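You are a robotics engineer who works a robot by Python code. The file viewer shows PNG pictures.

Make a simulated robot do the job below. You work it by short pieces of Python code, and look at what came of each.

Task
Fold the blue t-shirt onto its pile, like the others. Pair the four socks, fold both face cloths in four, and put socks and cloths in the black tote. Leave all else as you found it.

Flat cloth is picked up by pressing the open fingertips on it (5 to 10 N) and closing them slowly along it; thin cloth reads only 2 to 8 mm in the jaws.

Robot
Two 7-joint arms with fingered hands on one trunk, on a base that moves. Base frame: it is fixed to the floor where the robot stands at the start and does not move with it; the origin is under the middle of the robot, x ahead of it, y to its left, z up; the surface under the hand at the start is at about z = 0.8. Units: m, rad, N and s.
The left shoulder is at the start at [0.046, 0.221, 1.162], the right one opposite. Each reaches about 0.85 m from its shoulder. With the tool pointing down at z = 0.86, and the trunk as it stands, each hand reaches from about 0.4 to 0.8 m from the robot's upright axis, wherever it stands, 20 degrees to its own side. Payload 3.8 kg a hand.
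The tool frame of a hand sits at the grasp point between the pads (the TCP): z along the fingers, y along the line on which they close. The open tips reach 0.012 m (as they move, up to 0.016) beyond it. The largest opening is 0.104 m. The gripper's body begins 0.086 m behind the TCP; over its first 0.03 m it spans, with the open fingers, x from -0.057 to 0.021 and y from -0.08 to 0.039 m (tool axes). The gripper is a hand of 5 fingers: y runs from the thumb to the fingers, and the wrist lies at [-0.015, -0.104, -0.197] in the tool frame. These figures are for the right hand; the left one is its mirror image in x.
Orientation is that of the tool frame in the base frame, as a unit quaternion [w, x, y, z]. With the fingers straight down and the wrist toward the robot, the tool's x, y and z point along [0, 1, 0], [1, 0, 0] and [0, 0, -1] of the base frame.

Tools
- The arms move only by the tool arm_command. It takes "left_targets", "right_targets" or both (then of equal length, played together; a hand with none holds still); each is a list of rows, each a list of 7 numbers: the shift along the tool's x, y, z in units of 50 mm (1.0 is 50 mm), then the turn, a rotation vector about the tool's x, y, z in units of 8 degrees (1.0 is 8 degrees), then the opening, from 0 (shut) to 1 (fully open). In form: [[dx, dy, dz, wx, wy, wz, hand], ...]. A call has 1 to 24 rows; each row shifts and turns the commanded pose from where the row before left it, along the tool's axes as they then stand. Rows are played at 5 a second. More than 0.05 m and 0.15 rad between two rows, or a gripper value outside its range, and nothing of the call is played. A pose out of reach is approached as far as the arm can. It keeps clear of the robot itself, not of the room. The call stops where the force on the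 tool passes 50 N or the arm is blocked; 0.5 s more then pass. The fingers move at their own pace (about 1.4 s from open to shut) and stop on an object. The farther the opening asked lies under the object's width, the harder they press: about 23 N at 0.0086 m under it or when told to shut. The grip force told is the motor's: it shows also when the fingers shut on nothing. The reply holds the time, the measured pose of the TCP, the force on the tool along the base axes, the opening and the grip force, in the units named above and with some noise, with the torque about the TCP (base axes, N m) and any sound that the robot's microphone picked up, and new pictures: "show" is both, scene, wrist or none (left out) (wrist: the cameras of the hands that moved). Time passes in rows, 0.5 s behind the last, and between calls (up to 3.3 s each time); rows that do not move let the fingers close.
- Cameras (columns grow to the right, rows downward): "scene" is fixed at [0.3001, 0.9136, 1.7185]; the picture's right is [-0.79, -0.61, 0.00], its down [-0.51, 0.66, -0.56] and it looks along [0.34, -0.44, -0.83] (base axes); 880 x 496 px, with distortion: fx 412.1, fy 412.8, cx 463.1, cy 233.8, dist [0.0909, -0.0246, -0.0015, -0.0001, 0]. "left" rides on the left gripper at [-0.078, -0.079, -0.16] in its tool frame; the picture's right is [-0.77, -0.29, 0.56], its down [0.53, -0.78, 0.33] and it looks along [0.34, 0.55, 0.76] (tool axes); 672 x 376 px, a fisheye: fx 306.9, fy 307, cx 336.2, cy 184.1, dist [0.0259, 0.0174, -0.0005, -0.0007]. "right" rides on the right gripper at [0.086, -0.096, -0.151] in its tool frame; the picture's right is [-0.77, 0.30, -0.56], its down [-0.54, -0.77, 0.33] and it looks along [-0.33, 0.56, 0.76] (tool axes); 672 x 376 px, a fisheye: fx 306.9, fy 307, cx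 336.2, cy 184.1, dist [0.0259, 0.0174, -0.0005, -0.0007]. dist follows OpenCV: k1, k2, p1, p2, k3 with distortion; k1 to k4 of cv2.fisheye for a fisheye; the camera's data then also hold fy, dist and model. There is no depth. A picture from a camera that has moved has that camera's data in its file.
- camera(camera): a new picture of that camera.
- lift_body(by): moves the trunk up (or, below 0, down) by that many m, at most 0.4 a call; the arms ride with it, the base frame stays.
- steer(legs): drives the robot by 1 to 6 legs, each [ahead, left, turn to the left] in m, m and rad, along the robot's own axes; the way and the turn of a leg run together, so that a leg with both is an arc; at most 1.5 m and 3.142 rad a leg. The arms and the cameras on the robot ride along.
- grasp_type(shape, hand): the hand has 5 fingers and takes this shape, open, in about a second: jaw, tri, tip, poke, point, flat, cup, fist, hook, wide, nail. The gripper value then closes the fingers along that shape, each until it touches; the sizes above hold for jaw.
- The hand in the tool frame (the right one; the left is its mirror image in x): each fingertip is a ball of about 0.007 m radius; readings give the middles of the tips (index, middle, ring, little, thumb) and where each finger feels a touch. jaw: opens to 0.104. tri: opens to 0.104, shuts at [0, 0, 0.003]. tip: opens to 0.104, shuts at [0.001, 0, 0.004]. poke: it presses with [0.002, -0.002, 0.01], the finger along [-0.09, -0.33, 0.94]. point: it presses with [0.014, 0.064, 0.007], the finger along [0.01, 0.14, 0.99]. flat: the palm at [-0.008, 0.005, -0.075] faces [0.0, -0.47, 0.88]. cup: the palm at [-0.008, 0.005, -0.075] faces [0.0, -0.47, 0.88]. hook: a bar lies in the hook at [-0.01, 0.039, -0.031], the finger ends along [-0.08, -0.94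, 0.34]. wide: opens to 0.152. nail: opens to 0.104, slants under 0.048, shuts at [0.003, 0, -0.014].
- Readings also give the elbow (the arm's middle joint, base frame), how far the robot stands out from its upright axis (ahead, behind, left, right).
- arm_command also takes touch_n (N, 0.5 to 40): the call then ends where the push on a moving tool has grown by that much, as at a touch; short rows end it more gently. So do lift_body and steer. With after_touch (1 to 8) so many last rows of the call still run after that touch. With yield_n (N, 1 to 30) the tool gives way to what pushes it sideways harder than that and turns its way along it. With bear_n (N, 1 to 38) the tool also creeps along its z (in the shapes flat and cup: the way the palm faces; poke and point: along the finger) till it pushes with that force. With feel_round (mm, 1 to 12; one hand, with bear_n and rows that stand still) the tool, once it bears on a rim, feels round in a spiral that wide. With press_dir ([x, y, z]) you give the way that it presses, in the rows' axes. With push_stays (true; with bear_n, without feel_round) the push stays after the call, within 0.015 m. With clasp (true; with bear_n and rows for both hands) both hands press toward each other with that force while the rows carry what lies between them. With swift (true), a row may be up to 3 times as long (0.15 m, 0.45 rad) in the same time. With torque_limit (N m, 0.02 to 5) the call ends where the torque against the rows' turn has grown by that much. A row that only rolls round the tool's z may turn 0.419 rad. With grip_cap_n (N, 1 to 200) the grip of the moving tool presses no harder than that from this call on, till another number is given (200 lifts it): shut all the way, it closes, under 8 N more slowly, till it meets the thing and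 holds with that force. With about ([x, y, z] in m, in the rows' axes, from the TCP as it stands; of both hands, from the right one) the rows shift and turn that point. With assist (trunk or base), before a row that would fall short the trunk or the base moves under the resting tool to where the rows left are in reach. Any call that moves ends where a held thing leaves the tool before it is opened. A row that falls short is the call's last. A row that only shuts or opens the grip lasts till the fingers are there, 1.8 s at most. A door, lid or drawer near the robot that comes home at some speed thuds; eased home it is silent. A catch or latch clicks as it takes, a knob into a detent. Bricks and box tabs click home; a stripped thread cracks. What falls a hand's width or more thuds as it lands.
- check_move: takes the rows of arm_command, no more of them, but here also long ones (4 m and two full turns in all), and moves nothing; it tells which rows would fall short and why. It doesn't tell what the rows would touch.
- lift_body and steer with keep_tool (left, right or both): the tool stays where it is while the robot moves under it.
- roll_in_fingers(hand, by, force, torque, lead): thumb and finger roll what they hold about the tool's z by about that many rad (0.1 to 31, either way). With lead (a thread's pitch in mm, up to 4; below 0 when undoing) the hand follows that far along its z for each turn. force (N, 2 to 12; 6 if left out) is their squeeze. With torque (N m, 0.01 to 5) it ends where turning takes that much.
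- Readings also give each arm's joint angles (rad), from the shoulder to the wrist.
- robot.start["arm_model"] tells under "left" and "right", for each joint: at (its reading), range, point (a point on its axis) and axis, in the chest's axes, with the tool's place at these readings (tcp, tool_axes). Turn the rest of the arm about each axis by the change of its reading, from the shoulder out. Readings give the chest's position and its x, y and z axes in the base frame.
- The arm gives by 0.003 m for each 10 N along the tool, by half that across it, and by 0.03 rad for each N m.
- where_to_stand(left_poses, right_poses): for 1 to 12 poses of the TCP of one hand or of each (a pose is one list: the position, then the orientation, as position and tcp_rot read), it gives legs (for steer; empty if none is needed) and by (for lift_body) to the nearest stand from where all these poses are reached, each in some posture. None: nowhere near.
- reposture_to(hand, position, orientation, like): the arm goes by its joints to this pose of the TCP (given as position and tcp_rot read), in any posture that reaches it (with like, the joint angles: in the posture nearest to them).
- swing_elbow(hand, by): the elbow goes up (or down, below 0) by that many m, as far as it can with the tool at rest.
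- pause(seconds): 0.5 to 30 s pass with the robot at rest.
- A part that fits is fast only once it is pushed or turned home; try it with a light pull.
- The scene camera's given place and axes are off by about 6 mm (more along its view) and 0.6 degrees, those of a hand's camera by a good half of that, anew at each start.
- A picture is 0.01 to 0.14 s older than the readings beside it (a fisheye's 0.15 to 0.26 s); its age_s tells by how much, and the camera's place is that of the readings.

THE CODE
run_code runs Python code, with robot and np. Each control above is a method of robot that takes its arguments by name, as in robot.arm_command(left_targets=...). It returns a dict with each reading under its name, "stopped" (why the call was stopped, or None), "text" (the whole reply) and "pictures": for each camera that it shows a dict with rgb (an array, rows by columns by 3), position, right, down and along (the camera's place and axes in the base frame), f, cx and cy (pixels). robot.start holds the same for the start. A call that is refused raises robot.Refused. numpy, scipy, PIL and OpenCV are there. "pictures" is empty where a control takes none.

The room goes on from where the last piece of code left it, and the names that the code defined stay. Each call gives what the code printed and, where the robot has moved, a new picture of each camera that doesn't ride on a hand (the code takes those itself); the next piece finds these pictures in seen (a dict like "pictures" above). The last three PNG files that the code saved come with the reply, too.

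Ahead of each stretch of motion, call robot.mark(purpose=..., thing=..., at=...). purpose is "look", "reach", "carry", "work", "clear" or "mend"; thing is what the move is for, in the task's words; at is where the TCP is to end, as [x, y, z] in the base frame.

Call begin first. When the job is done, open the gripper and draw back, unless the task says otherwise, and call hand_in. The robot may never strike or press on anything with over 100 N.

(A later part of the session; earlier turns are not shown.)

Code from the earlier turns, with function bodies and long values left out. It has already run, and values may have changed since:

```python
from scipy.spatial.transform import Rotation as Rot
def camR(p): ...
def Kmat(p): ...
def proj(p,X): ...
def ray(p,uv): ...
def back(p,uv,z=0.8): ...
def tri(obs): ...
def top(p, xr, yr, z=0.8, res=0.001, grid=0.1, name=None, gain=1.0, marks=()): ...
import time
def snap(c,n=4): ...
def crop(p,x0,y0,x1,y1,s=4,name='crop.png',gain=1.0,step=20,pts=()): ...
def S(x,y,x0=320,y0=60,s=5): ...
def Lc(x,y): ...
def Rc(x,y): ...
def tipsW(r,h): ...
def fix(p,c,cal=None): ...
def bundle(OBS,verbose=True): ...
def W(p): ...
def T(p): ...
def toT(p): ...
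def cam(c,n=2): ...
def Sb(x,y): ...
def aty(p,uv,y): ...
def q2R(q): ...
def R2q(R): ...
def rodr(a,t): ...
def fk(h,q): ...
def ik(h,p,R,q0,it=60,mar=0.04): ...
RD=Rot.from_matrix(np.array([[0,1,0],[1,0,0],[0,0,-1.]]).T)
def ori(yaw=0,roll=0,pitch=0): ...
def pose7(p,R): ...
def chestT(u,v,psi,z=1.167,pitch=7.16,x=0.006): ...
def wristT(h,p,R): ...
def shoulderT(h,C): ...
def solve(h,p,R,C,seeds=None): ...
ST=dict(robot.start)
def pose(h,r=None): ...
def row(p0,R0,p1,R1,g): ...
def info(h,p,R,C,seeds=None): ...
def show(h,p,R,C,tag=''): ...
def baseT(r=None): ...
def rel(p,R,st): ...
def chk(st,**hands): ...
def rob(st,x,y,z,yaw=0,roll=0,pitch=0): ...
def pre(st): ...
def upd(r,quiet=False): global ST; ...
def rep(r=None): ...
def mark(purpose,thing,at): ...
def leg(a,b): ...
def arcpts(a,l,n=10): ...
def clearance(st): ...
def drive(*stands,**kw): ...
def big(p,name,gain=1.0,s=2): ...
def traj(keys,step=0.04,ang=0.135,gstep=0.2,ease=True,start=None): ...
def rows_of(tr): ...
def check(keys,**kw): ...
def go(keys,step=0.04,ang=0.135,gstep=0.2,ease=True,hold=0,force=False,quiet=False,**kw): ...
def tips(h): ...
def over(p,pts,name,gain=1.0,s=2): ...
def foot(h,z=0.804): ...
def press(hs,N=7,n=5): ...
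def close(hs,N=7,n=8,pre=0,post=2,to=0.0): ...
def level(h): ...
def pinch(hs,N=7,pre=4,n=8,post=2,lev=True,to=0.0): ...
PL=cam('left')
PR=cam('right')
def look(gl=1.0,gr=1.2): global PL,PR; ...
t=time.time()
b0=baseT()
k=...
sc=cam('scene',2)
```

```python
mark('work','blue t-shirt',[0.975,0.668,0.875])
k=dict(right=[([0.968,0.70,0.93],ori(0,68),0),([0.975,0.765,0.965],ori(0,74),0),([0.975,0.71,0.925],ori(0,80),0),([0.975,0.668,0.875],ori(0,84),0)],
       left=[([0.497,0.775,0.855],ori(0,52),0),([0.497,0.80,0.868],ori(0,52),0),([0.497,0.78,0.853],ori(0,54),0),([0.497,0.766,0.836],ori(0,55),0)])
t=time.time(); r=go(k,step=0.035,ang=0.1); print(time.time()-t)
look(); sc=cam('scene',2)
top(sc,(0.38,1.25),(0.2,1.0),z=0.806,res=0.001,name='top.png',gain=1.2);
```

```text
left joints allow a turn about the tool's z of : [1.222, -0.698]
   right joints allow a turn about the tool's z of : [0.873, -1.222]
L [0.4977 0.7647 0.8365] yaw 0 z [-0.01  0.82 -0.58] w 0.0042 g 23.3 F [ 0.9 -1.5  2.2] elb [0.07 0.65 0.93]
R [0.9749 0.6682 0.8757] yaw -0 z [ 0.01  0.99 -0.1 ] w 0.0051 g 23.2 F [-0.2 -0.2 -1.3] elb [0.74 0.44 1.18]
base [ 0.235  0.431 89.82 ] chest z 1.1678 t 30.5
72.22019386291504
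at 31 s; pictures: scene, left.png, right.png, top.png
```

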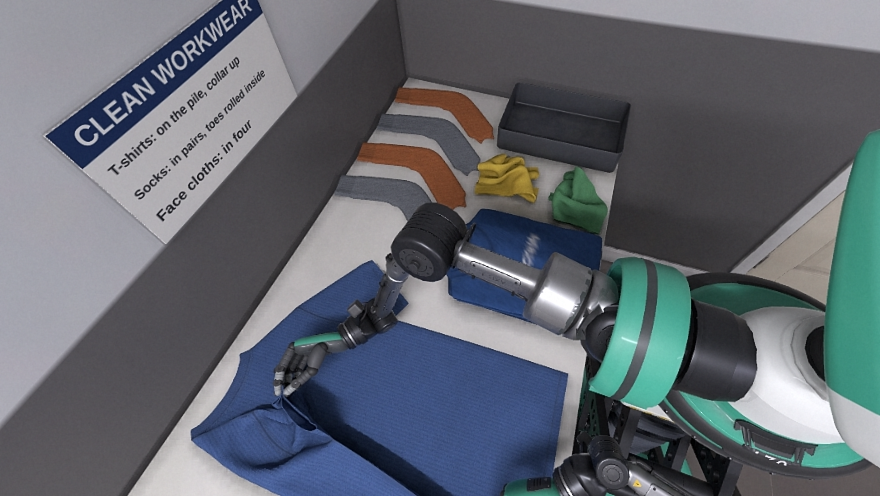

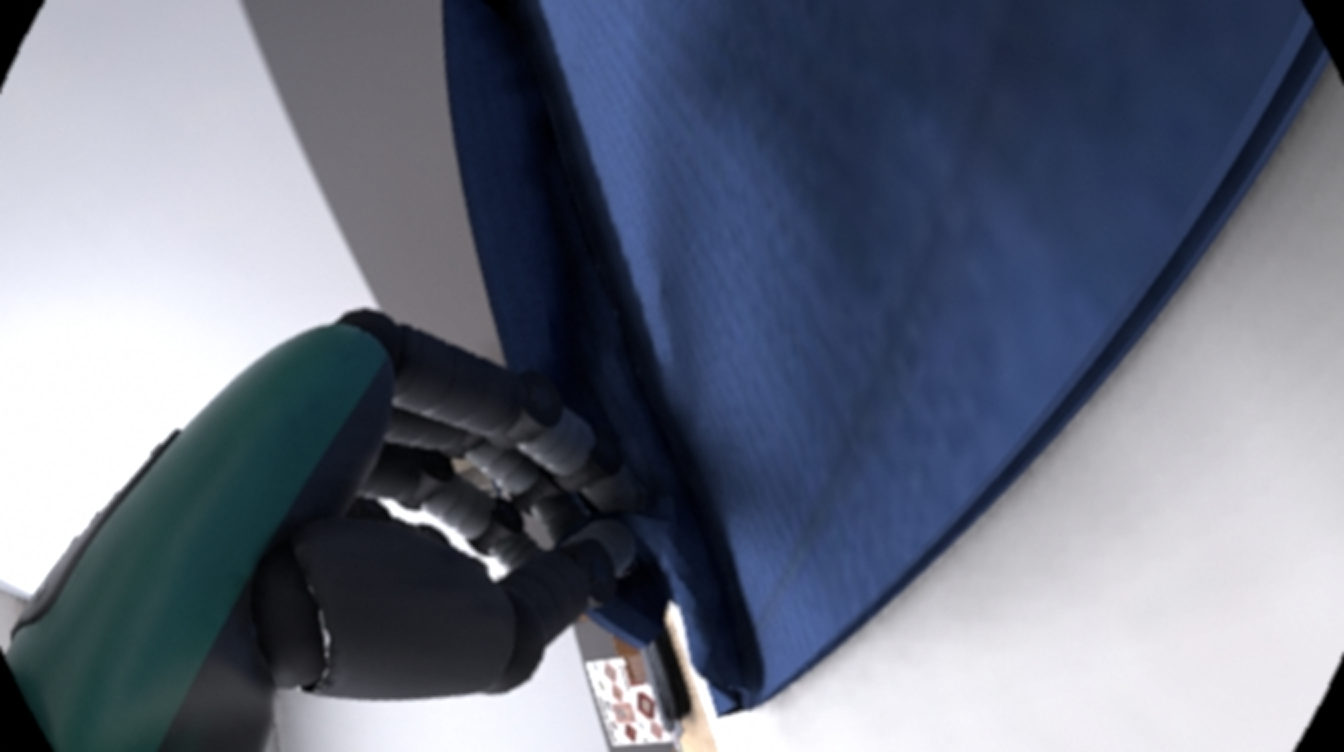

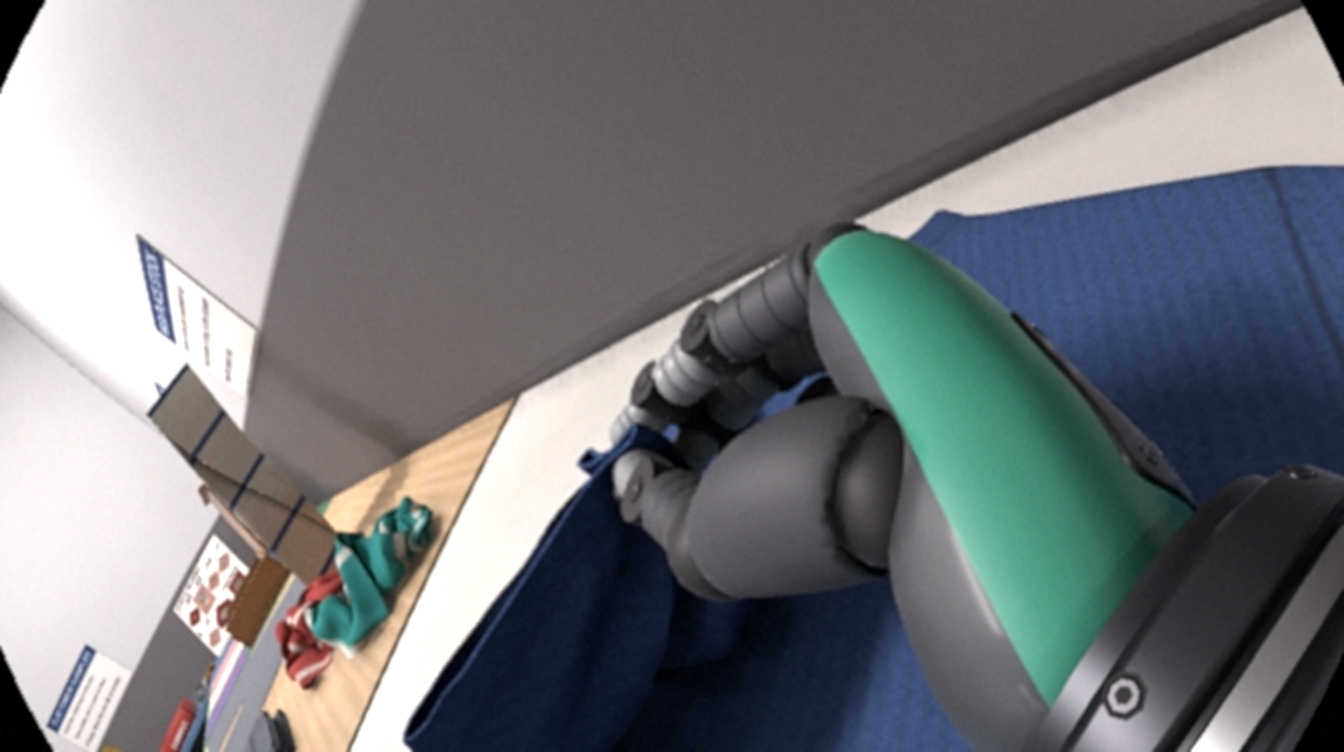

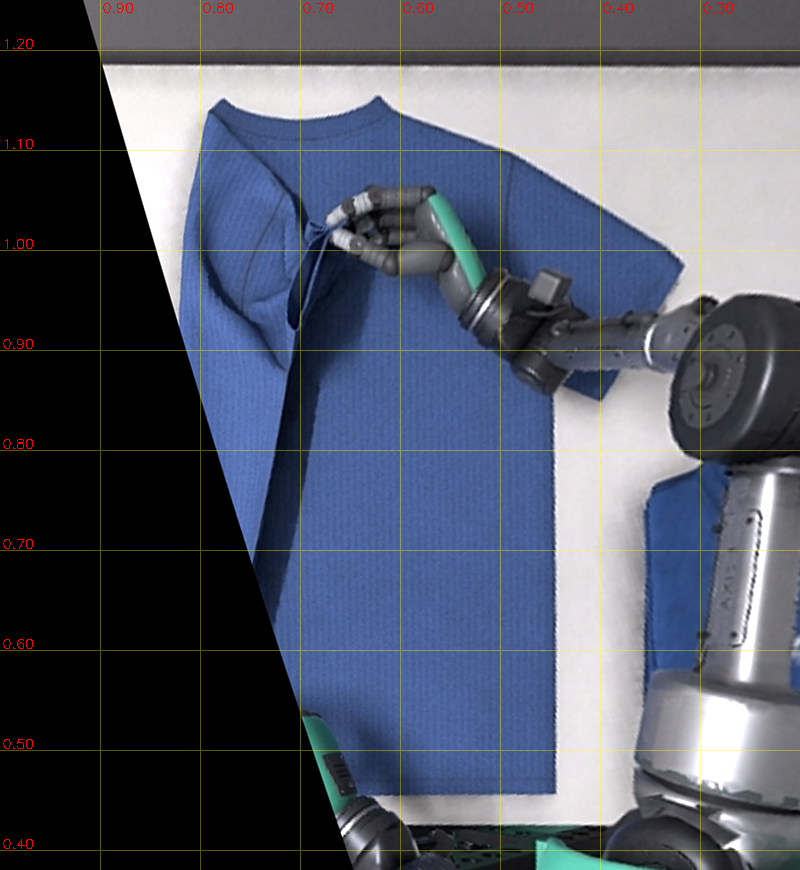

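```python
mark('work','blue t-shirt',[0.972,0.628,0.868])
k=dict(right=[([0.972,0.628,0.868],ori(0,86),0)],left=[([0.497,0.754,0.834],ori(0,55),0)])
t=time.time(); r=go(k,step=0.015,ang=0.1,quiet=True)
mark('clear','blue t-shirt',[0.985,0.62,0.95])
k=dict(right=[([0.972,0.624,0.868],ori(0,86),0.3),([0.972,0.595,0.885],ori(0,78),0.45),([0.99,0.63,0.965],ori(8,45),0.5)],
       left=[([0.497,0.752,0.835],ori(0,55),0.3),([0.497,0.728,0.856],ori(0,50),0.45),([0.497,0.75,0.915],ori(3,25),0.5)])
r=go(k,step=0.03,ang=0.13,gstep=0.1); print(time.time()-t)
look(); sc=cam('scene',2)
top(sc,(0.38,1.25),(0.2,1.0),z=0.806,res=0.001,name='top.png',gain=1.2);
```

```text
left joints allow a turn about the tool's z of : [1.222, -0.873]
   right joints allow a turn about the tool's z of : [0.698, -1.745]
L [0.4963 0.7493 0.9149] yaw 3 z [-0.02  0.42 -0.91] w 0.0507 g 0.1 F [-0.  -2.1  1.2] elb [0.09 0.7  0.98]
R [0.9894 0.6301 0.9647] yaw 8 z [-0.1   0.7  -0.71] w 0.0510 g 0.1 F [-0.3  0.4 -1.3] elb [0.69 0.44 1.34]
base [ 0.235  0.431 89.82 ] chest z 1.1681 t 34.5
70.85151433944702
at 35 s; pictures: scene, left.png, right.png, top.png
```

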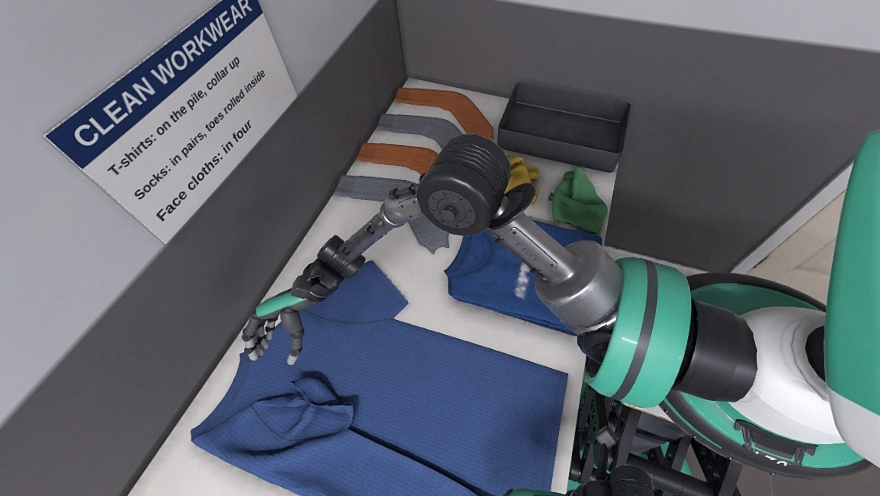

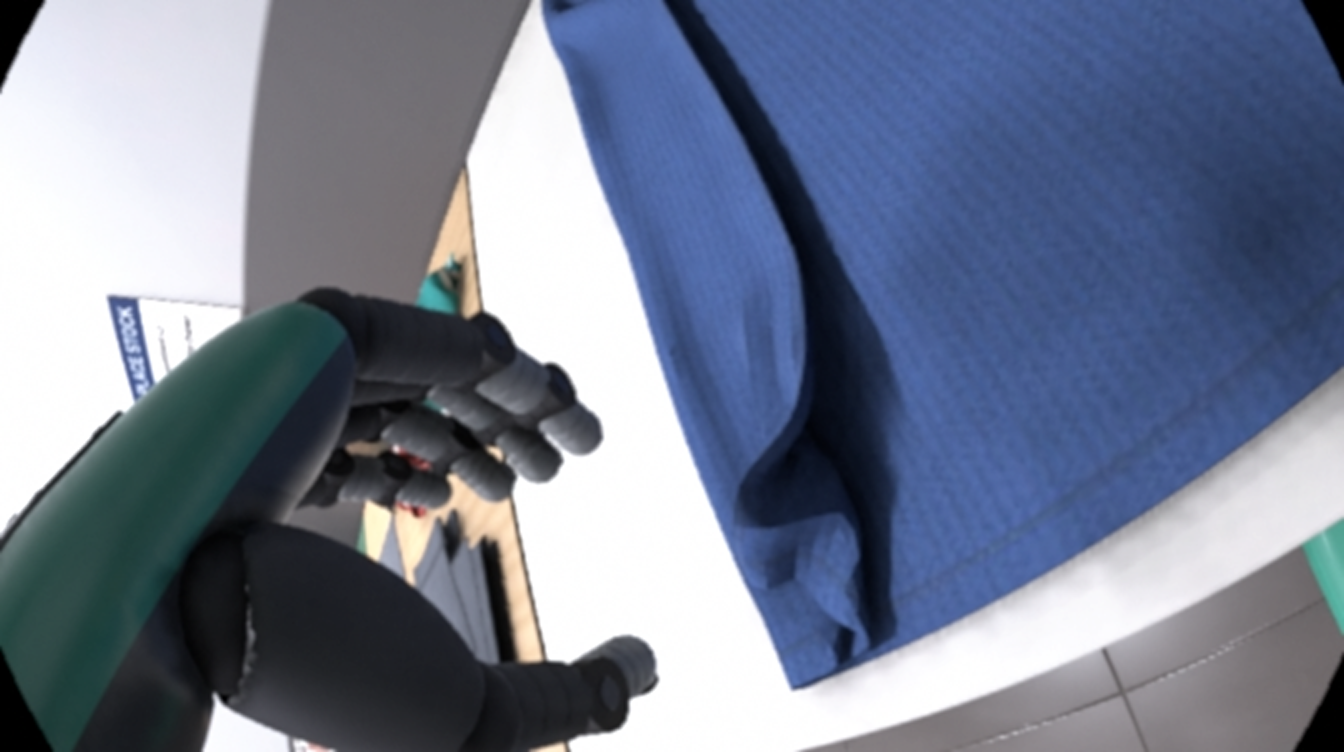

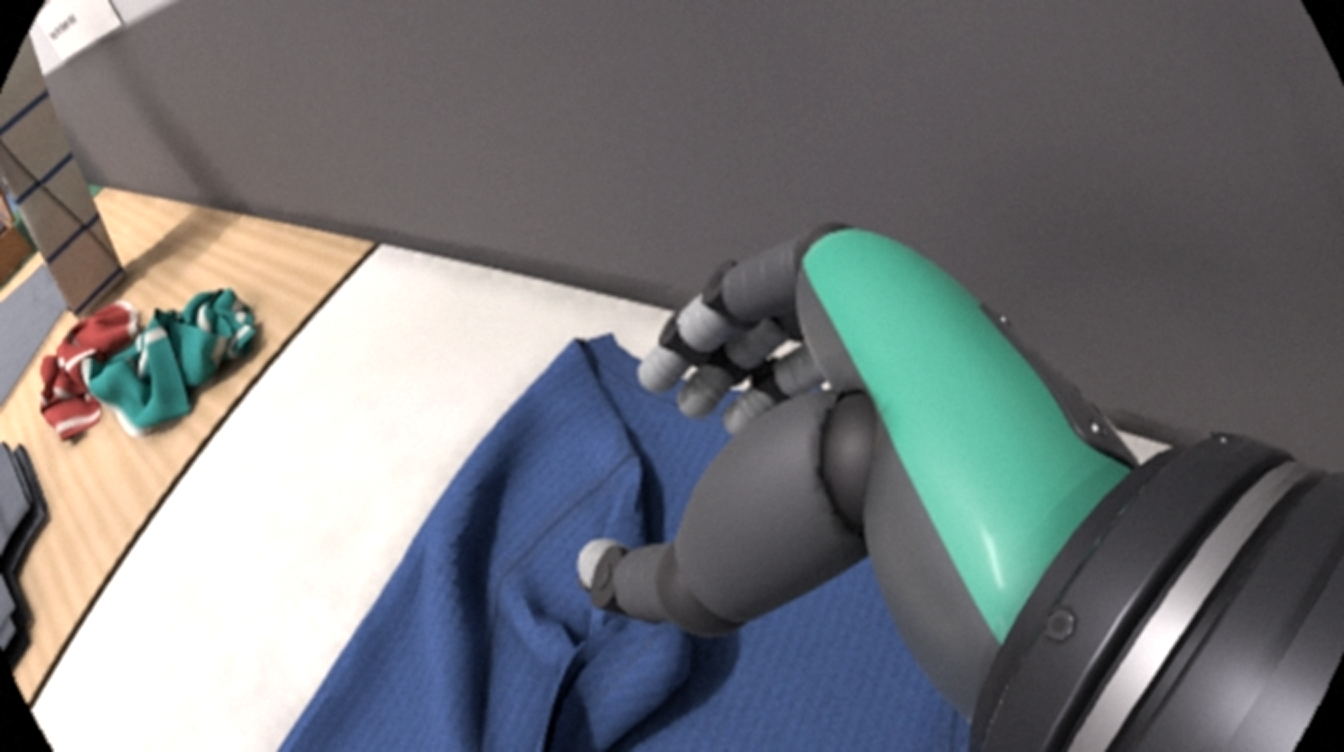

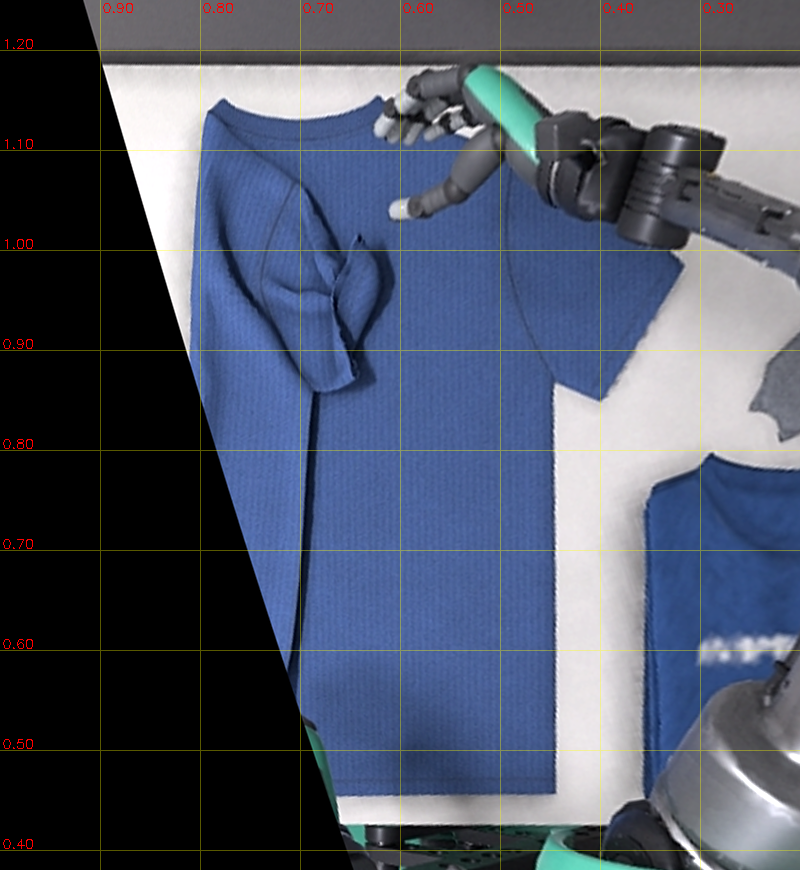

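```python
top(PL,(0.4,1.0),(0.6,1.0),z=0.808,res=0.0007,name='b.png',gain=1.3,grid=0.05);
top(PR,(0.8,1.25),(0.55,1.0),z=0.808,res=0.0007,name='a.png',gain=1.3,grid=0.05);
crop(sc,170,330,400,496,5,'c.png',1.4)
print(tri([(sc,(295,381)),(PR,(304,307))]))
print(tri([(sc,(259,401)),(PR,(318,228))]))
print(tri([(sc,(191.5,437)),(PR,(288,169))]))
```

```text
(array([0.95800329, 0.64737578, 0.89973297]), [4.53985841359595, 9.97785296112424])
(array([1.0463237 , 0.6962353 , 0.83043674]), [1.0199162278761194, 1.6985805167651178])
(array([1.12697765, 0.78751264, 0.81978362]), [2.7705690609605576, 3.587253460385095])
at 35 s; pictures: b.png, a.png, c.png
```

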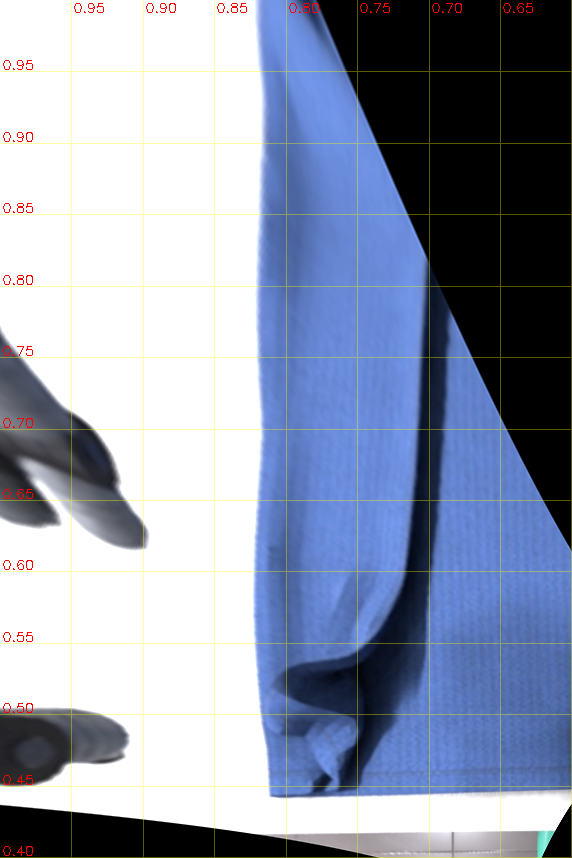

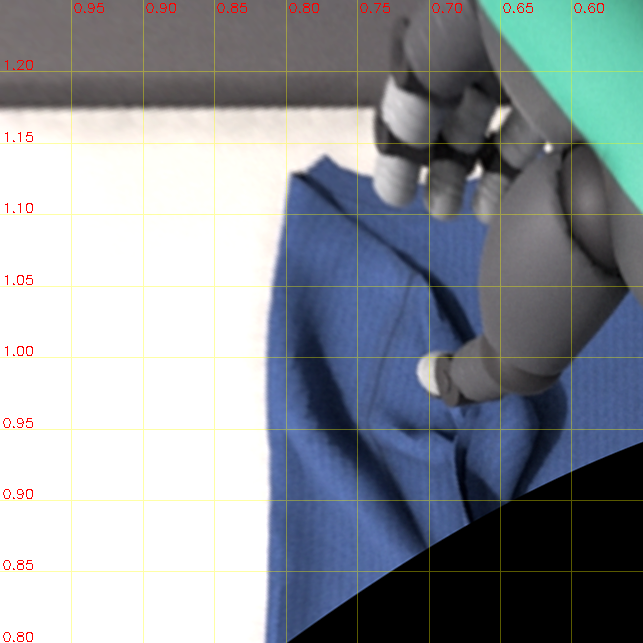

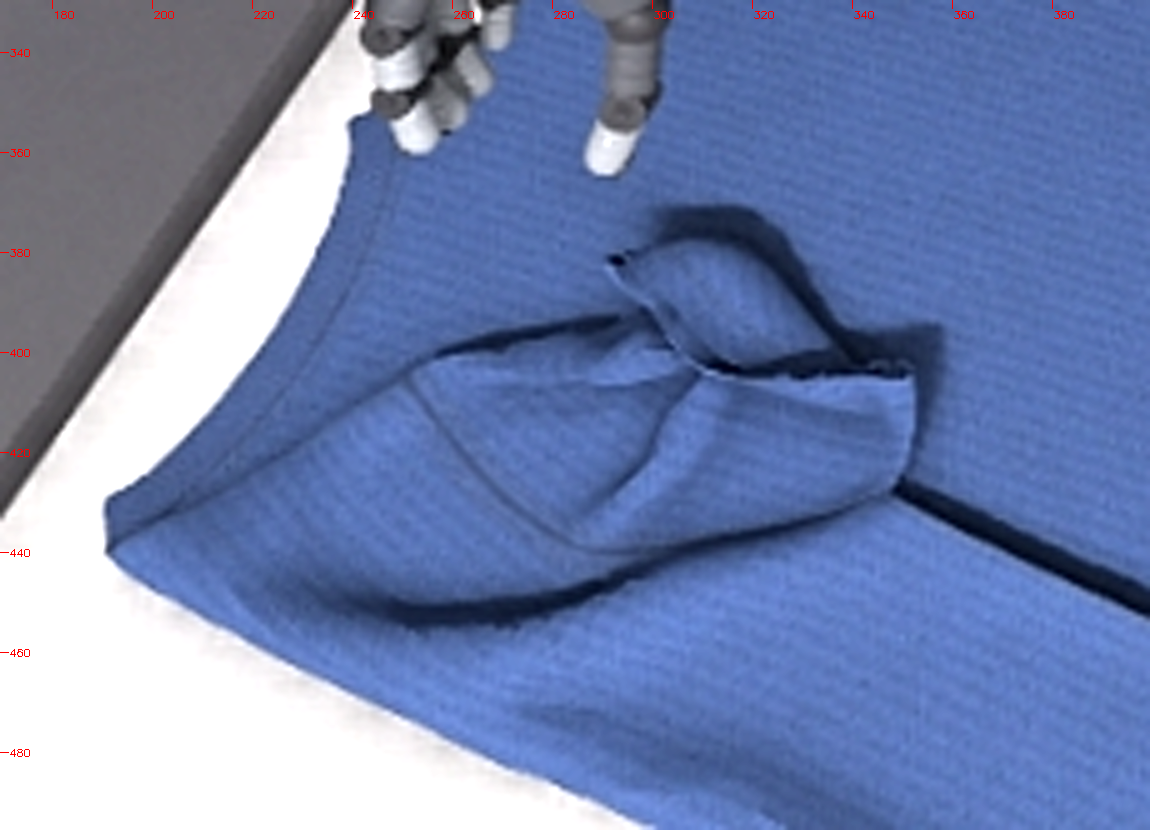

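```python
def ori2(yaw,side=0,pitch=0):
    """yaw of tool y; side>0 swings the fingertips to the hand's left; pitch>0 swings them forward (about the level axis)"""
    return Rot.from_euler('z',yaw,degrees=True)*Rot.from_euler('y',-pitch,degrees=True)*Rot.from_euler('x',side,degrees=True)*RD
strokeR=[([0.96,0.70,0.915],ori(5,20),0.4),([0.945,0.715,0.832],ori(3,10),0.35),([0.94,0.62,0.826],ori(0,10),0.35),([0.94,0.555,0.826],ori(0,10),0.35)]
strokeL=[([0.50,0.805,0.885],ori(3,12),0.4),([0.50,0.805,0.836],ori(3,8),0.35),([0.50,0.75,0.824],ori(0,8),0.35),([0.50,0.705,0.824],ori(0,8),0.35)]
print(check(dict(right=strokeR,left=strokeL)))
for yr,sr,ur in((90,0,1.02),(90,-15,1.03),(80,-10,1.03),(70,0,1.03),(90,-25,1.05)):
  for yl,sl,ul in((90,0,0.52),(90,-20,0.53),(75,0,0.53)):
    k=dict(right=strokeR+[([0.98,0.66,0.92],ori2(45,sr/2),0.5),([ur,0.79,0.87],ori2(yr,sr),0.5),([ur,0.79,0.812],ori2(yr,sr),0.5)],
           left=strokeL+[([0.51,0.74,0.88],ori2(45,sl/2),0.5),([ul,0.795,0.86],ori2(yl,sl),0.5),([ul,0.795,0.812],ori2(yl,sl),0.5)])
    print((yr,sr,ur),(yl,sl,ul),check(k)[1][:330])
```

```text
(11, 'every row is in reach')
(90, 0, 1.02) (90, 0, 0.52) left hand would fall short: row 21, 22 (row 21: the arm would meet the robot's body; short by 0.007 m and 0.087 rad; no clear posture reaches the last pose from here; it does with the base -0.071 m ahead and -0.071 to the left; it does with the tool turned by [0.087, -0.244, 0.0] rad about the base axes; with assist the robot lo
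(90, 0, 1.02) (90, -20, 0.53) right hand would fall short: row 22, 23, 24 (row 22: joint 1 at its end (1 is at the shoulder); short by 0.007 m and 0.052 rad; the last pose is in reach with the trunk moved by -0.05 m; with assist the robot looks for a place from which the rows are in reach)
(90, 0, 1.02) (75, 0, 0.53) left hand would fall short: row 23, 24 (row 23: the arm would meet the robot's body; short by 0.017 m and 0.0 rad; no clear posture reaches the last pose from here; it does with the base -0.071 m ahead and -0.071 to the left; it does with the tool turned by [0.192, -0.175, 0.0] rad about the base axes; with assist the robot look
(90, -15, 1.03) (90, 0, 0.52) left hand would fall short: row 21, 22, 23, 24 (row 21: joint 2 at its end (1 is at the shoulder); short by 0.005 m and 0.07 rad; no clear posture reaches the last pose from here; it does with the base -0.071 m ahead and -0.071 to the left; it does with the tool turned by [0.087, -0.244, 0.0] rad about the base axes; with assist
(90, -15, 1.03) (90, -20, 0.53) every row is in reach
(90, -15, 1.03) (75, 0, 0.53) left hand would fall short: row 22, 23, 24 (row 22: joint 2 at its end (1 is at the shoulder); short by 0.004 m and 0.035 rad; no clear posture reaches the last pose from here; it does with the base -0.071 m ahead and -0.071 to the left; it does with the tool turned by [0.192, -0.175, 0.0] rad about the base axes; with assist th
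(80, -10, 1.03) (90, 0, 0.52) left hand would fall short: row 21, 22 (row 21: joint 2 at its end (1 is at the shoulder); short by 0.005 m and 0.07 rad; no clear posture reaches the last pose from here; it does with the base -0.071 m ahead and -0.071 to the left; it does with the tool turned by [0.087, -0.244, 0.0] rad about the base axes; with assist the rob
(80, -10, 1.03) (90, -20, 0.53) every row is in reach
(80, -10, 1.03) (75, 0, 0.53) left hand would fall short: row 22, 23 (row 22: the arm would meet the robot's body; short by 0.014 m and 0.0 rad; no clear posture reaches the last pose from here; it does with the base -0.071 m ahead and -0.071 to the left; it does with the tool turned by [0.192, -0.175, 0.0] rad about the base axes; with assist the robot look
(70, 0, 1.03) (90, 0, 0.52) left hand would fall short: row 21, 22 (row 21: the arm would meet the robot's body; short by 0.007 m and 0.087 rad; no clear posture reaches the last pose from here; it does with the base -0.071 m ahead and -0.071 to the left; it does with the tool turned by [0.087, -0.244, 0.0] rad about the base axes; with assist the robot lo
(70, 0, 1.03) (90, -20, 0.53) every row is in reach
(70, 0, 1.03) (75, 0, 0.53) left hand would fall short: row 21 (row 21: joint 2 at its end (1 is at the shoulder); short by 0.004 m and 0.052 rad; no clear posture reaches the last pose from here; it does with the base -0.071 m ahead and -0.071 to the left; it does with the tool turned by [0.192, -0.175, 0.0] rad about the base axes; with assist the robot 
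(90, -25, 1.05) (90, 0, 0.52) left hand would fall short: row 21, 22, 23, 24 (row 21: joint 2 at its end (1 is at the shoulder); short by 0.004 m and 0.052 rad; no clear posture reaches the last pose from here; it does with the base -0.071 m ahead and -0.071 to the left; it does with the tool turned by [0.087, -0.244, 0.0] rad about the base axes; with assis
(90, -25, 1.05) (90, -20, 0.53) every row is in reach
(90, -25, 1.05) (75, 0, 0.53) left hand would fall short: row 22, 23, 24 (row 22: joint 2 at its end (1 is at the shoulder); short by 0.004 m and 0.035 rad; no clear posture reaches the last pose from here; it does with the base -0.071 m ahead and -0.071 to the left; it does with the tool turned by [0.192, -0.175, 0.0] rad about the base axes; with assist th
at 35 s; pictures: scene
```

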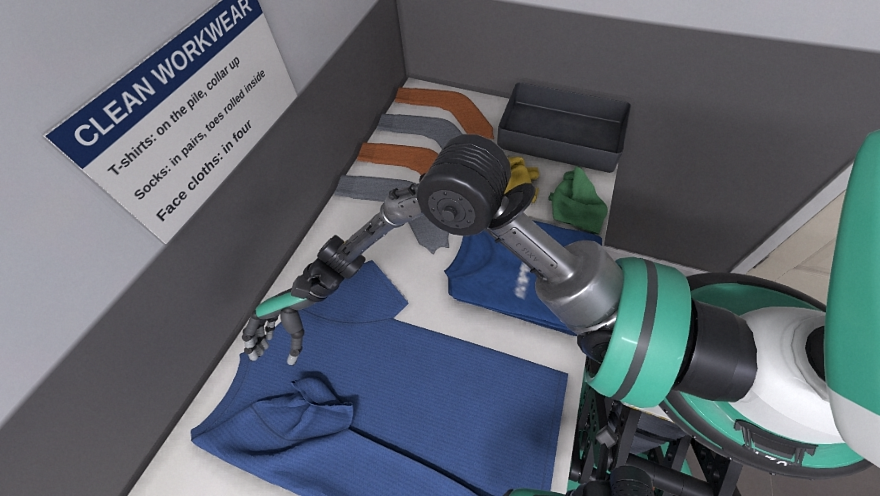

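```python
mark('work','blue t-shirt',[0.94,0.555,0.826])
t=time.time()
r=go(dict(right=strokeR,left=strokeL),step=0.03,quiet=True)
mark('reach','blue t-shirt',[1.03,0.797,0.875])
k=dict(right=[([0.945,0.55,0.87],ori2(12,0),0.35),([0.98,0.66,0.925],ori2(45,-8),0.35),([1.03,0.797,0.875],ori2(85,-15),0.35)],
       left=[([0.503,0.705,0.86],ori2(12,-2),0.35),([0.515,0.745,0.89],ori2(45,-10),0.35),([0.53,0.802,0.87],ori2(85,-20),0.35)])
r=go(k,step=0.04,ang=0.145); print(time.time()-t)
look(); sc=cam('scene',2)
top(sc,(0.38,1.25),(0.2,1.0),z=0.806,res=0.001,name='top.png',gain=1.2);
over(PL,foot('left',0.806),'left.png'); over(PR,foot('right',0.806),'right.png',1.2)
```

```text
left joints allow a turn about the tool's z of : [1.222, -0.349]
   right joints allow a turn about the tool's z of : [2.094, -0.349]
L [0.5309 0.8025 0.8704] yaw 85 z [ 0.34 -0.04 -0.94] w 0.0365 g 0.1 F [ 0.5 -0.2 -0.7] elb [0.11 0.72 1.02]
R [1.0315 0.7963 0.8739] yaw 85 z [ 0.26 -0.03 -0.97] w 0.0370 g 0.0 F [-0.5  0.2 -0.4] elb [0.71 0.6  1.22]
base [ 0.235  0.431 89.82 ] chest z 1.1677 t 40.7
51.49734616279602
at 41 s; pictures: scene, top.png, left.png, right.png
```

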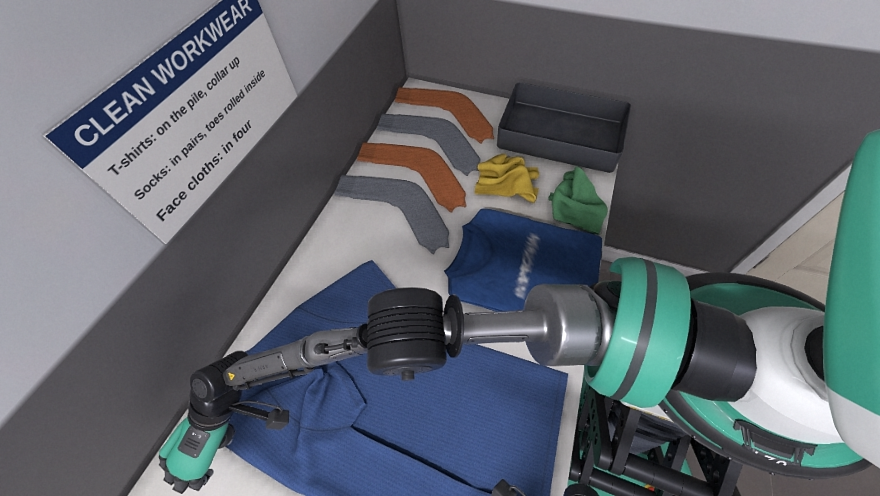

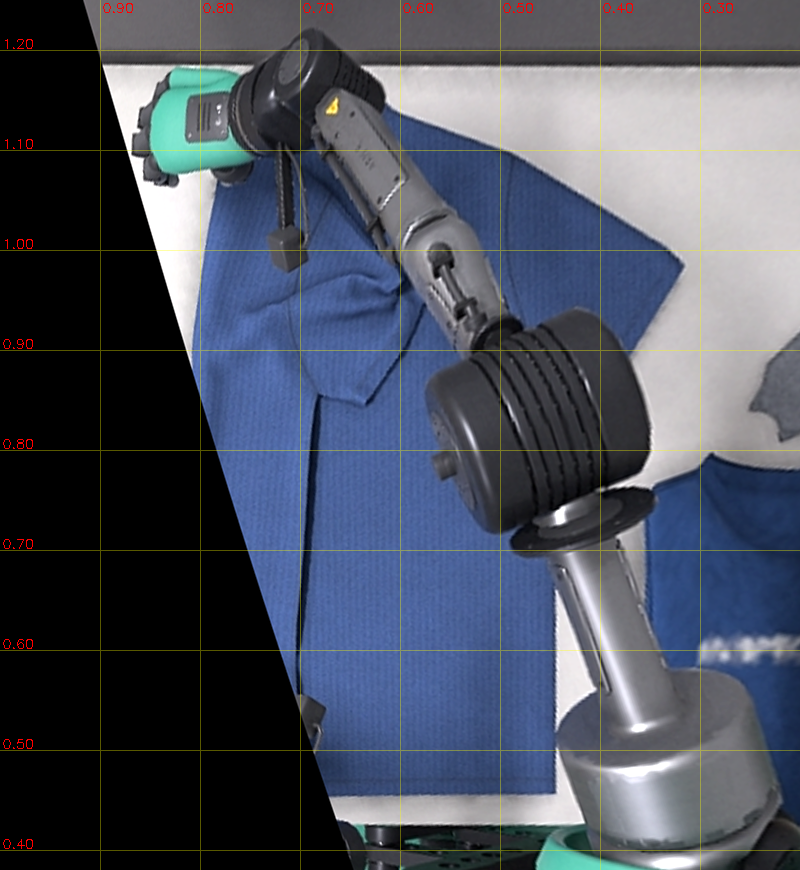

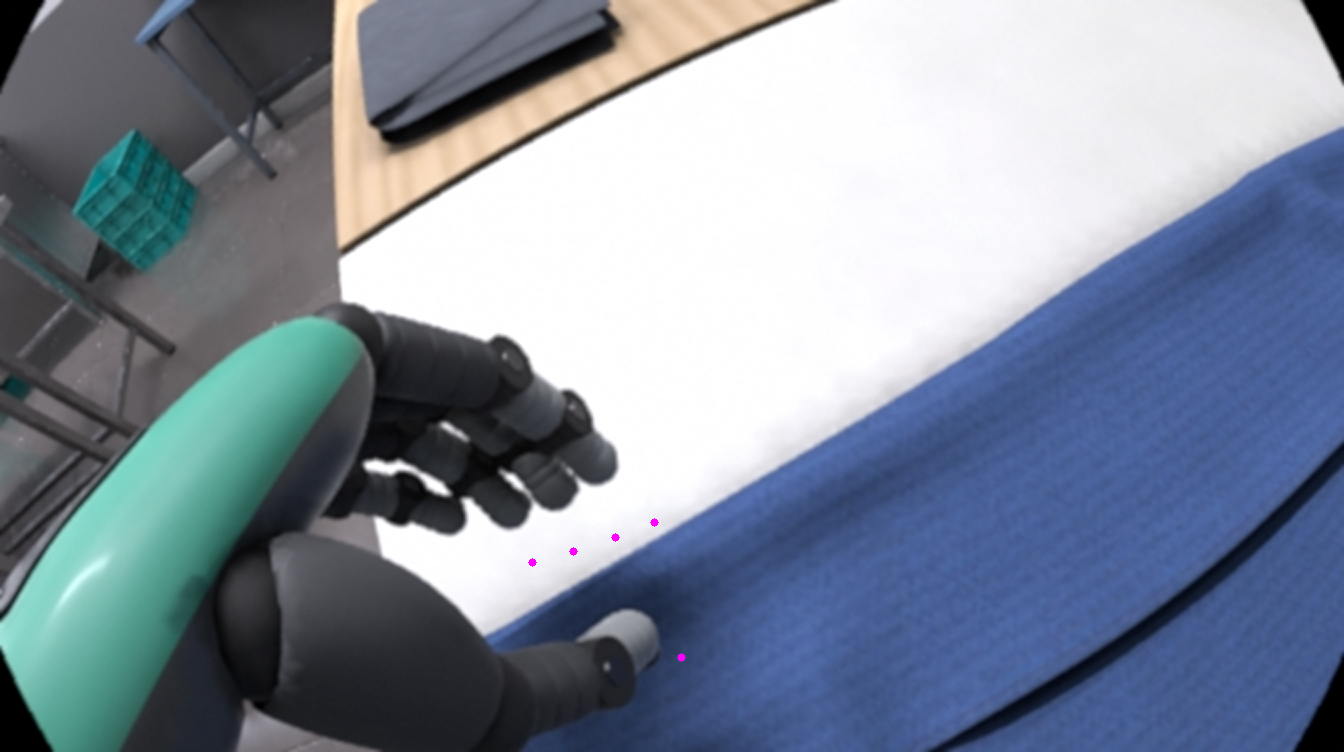

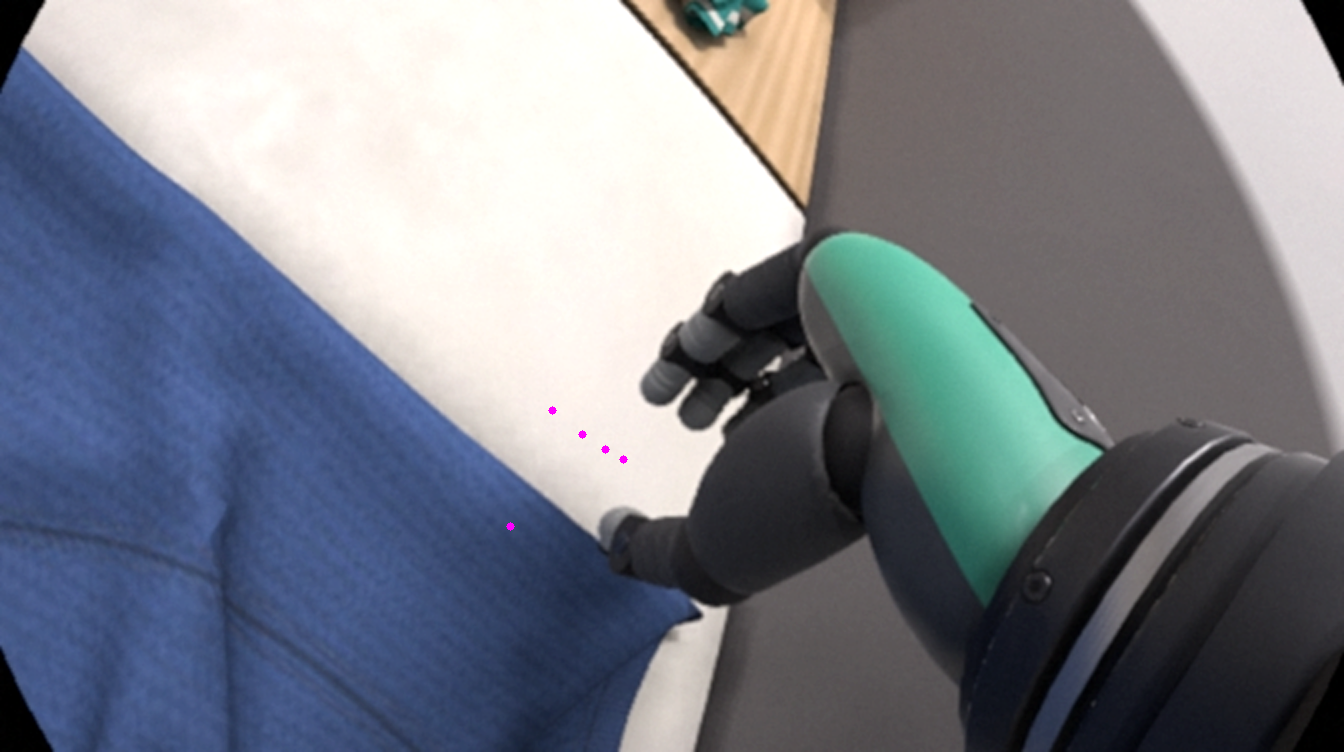

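```python
top(PL,(0.42,0.9),(0.62,0.95),z=0.808,res=0.0006,name='b.png',gain=1.3,grid=0.05,marks=foot('left'));
top(PR,(0.75,1.22),(0.6,0.95),z=0.808,res=0.0006,name='a.png',gain=1.3,grid=0.05,marks=foot('right'));
```

```text
at 41 s; pictures: b.png, a.png
```

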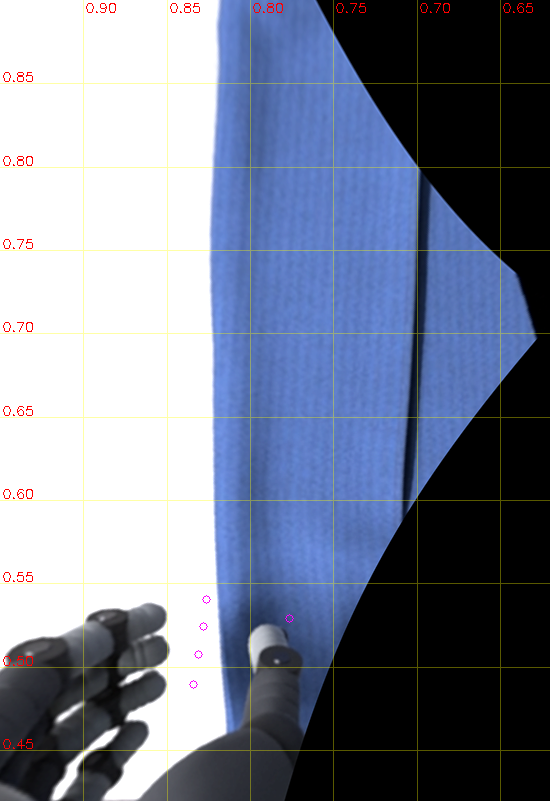

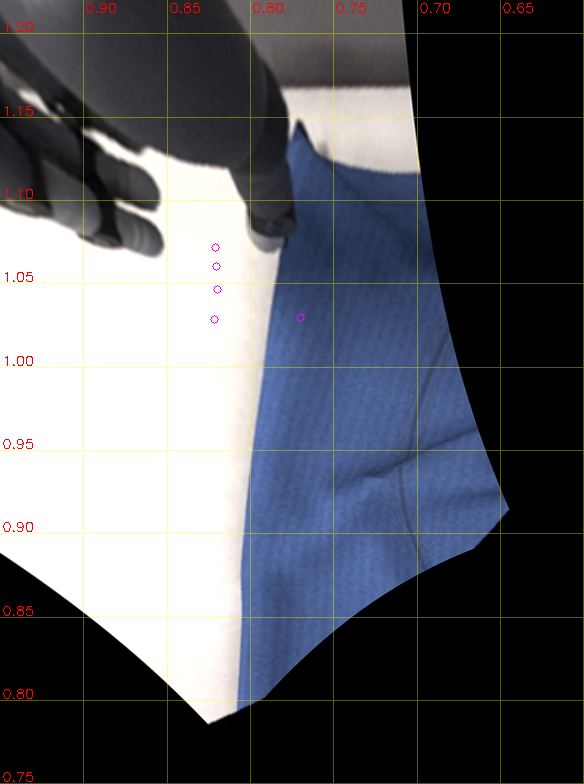

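```python
mark('reach','blue t-shirt',[1.04,0.765,0.82])
k=dict(right=[([1.04,0.765,0.824],ori2(88,-15),0.8)],left=[([0.53,0.8015,0.823],ori2(85,-20),0.35)])
t=time.time(); r=go(k,step=0.022,gstep=0.15,hold=2)
print(tips('right').round(4)); print(tips('left').round(4))
```

```text
left_mean force : [0.13, -0.32, -0.5]
   right_mean force : [-0.16, 0.18, -0.33]
   left joints allow a turn about the tool's z of : [1.571, -0.175]
   right joints allow a turn about the tool's z of : [0.524, -0.175]
L [0.5296 0.8013 0.8225] yaw 85 z [ 0.34 -0.02 -0.94] w 0.0365 g 0.0 F [-0.1  0.  -0.5] elb [0.11 0.71 1.01]
R [1.04   0.766  0.8246] yaw 88 z [ 0.26 -0.01 -0.97] w 0.0834 g 0.1 F [-0.2  0.2 -0.2] elb [0.73 0.57 1.19]
base [ 0.235  0.431 89.82 ] chest z 1.1682 t 42.4
[[1.0367 0.8147 0.8187]
 [1.0543 0.8139 0.8241]
 [1.069  0.8141 0.8322]
 [1.0793 0.811  0.8494]
 [1.0391 0.7154 0.8214]]
[[0.5392 0.8253 0.8206]
 [0.5231 0.827  0.8146]
 [0.5058 0.8297 0.813 ]
 [0.4881 0.8328 0.8204]
 [0.5283 0.7751 0.8194]]
at 42 s; pictures: scene
```

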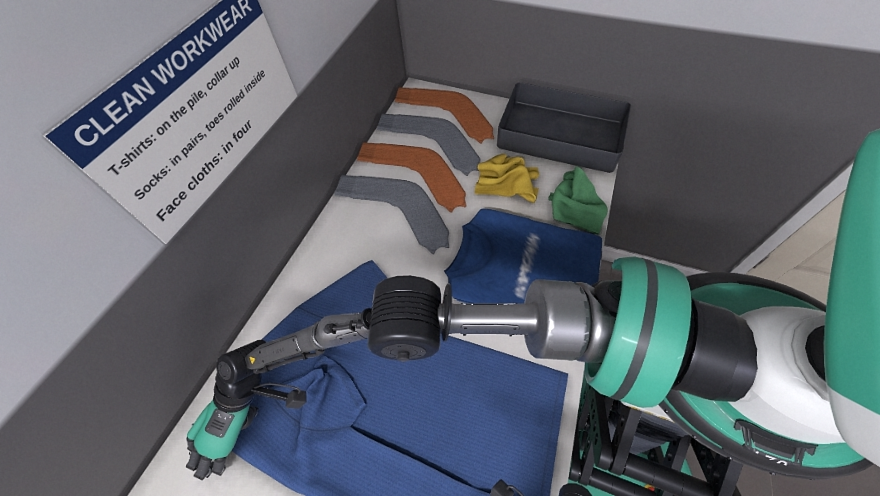

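```python
mark('work','blue t-shirt',[1.04,0.765,0.818])
r=press(['right','left'],1.2,6)
print(tips('right').round(4)); print(tips('left').round(4))
print([k for k in r if 'touch' in k or 'feel' in k])
PR=cam('right'); big(PR,'right.png',1.3)
```

```text
left_mean force : [-0.1, -0.17, 0.11]
   left_touch : [None, None, [0.0315, 0.0247, 0.0079], None, None]
   right_mean force : [-0.31, 0.03, -0.17]
   left joints allow a turn about the tool's z of : [2.269, -0.175]
   right joints allow a turn about the tool's z of : [0.524, 0.0]
L [0.5306 0.8018 0.8204] yaw 85 z [ 0.34 -0.02 -0.94] w 0.0365 g 0.2 F [-0.1  0.1  1.9] elb [0.11 0.71 1.01]
R [1.0399 0.7654 0.8223] yaw 88 z [ 0.26 -0.01 -0.97] w 0.0834 g 0.1 F [-0.6  0.3 -0.1] elb [0.73 0.57 1.18]
base [ 0.235  0.431 89.82 ] chest z 1.1682 t 44.1
[[1.0366 0.8141 0.8164]
 [1.0542 0.8133 0.8218]
 [1.0689 0.8135 0.8299]
 [1.08   0.814  0.8484]
 [1.039  0.7148 0.8191]]
[[0.5401 0.8259 0.8186]
 [0.524  0.8275 0.8125]
 [0.5059 0.8296 0.8114]
 [0.489  0.8333 0.8184]
 [0.5293 0.7756 0.8173]]
['left_touch']
at 44 s; pictures: scene, right.png
```

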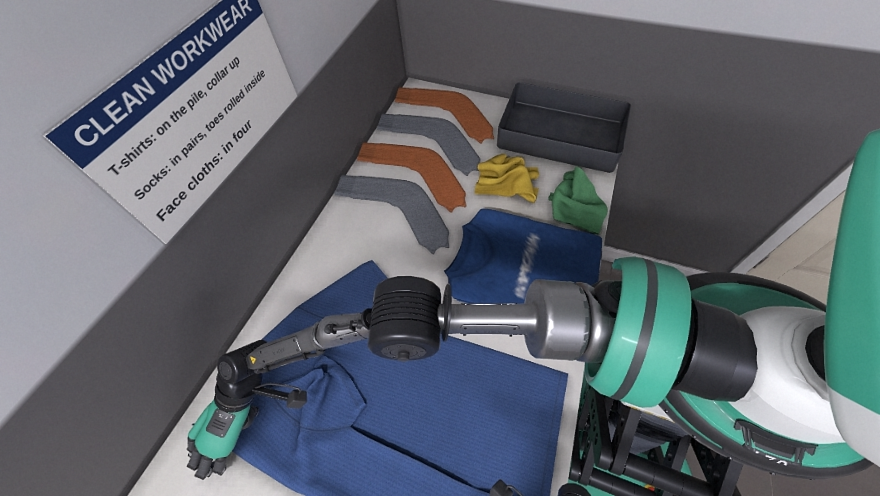

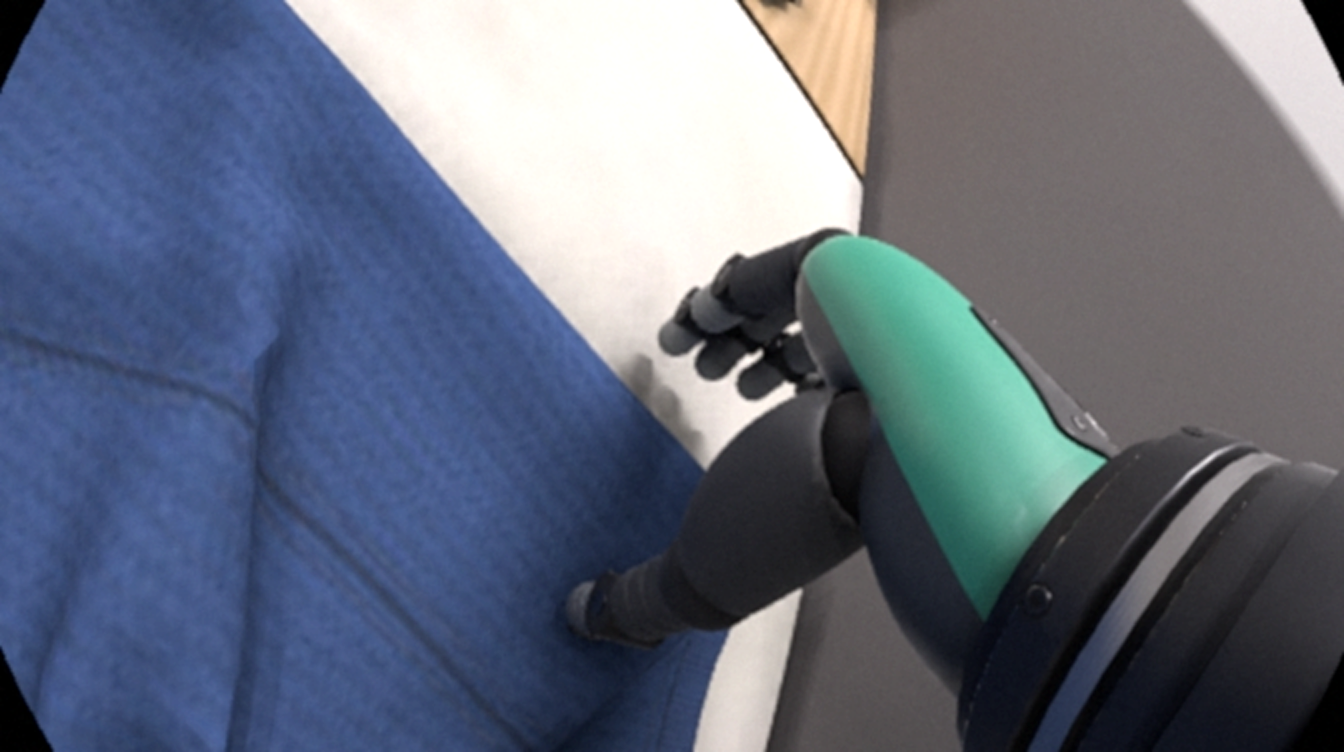

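```python
r=press(['right'],1.5,9)
print(tips('right').round(4)); print(ST['right_joint angles'])
PR=cam('right'); crop(PR,220,140,420,376,4,'a.png',1.6);
```

```text
left_mean force : [-0.18, -0.45, 1.76]
   left_touch : [None, None, [0.0306, 0.0251, 0.0078], None, None]
   right_mean force : [-0.21, -0.1, -0.03]
   right joints allow a turn about the tool's z of : [0.524, 0.0]
L [0.5307 0.8016 0.8207] yaw 85 z [ 0.34 -0.02 -0.94] w 0.0365 g 0.0 F [ 0.2 -0.2  2.4] elb [0.11 0.71 1.01]
R [1.0414 0.7651 0.8174] yaw 88 z [ 0.26 -0.01 -0.97] w 0.0834 g 0.1 F [ 0.   0.1 -0.2] elb [0.73 0.57 1.18]
base [ 0.235  0.431 89.82 ] chest z 1.1682 t 46.2
[[1.0381 0.8139 0.8115]
 [1.0557 0.8131 0.8169]
 [1.0704 0.8132 0.825 ]
 [1.0815 0.8138 0.8435]
 [1.0405 0.7146 0.8142]]
[-1.019, 1.941, -0.414, 0.771, 0.922, 0.675, 1.196]
at 46 s; pictures: scene, a.png
```

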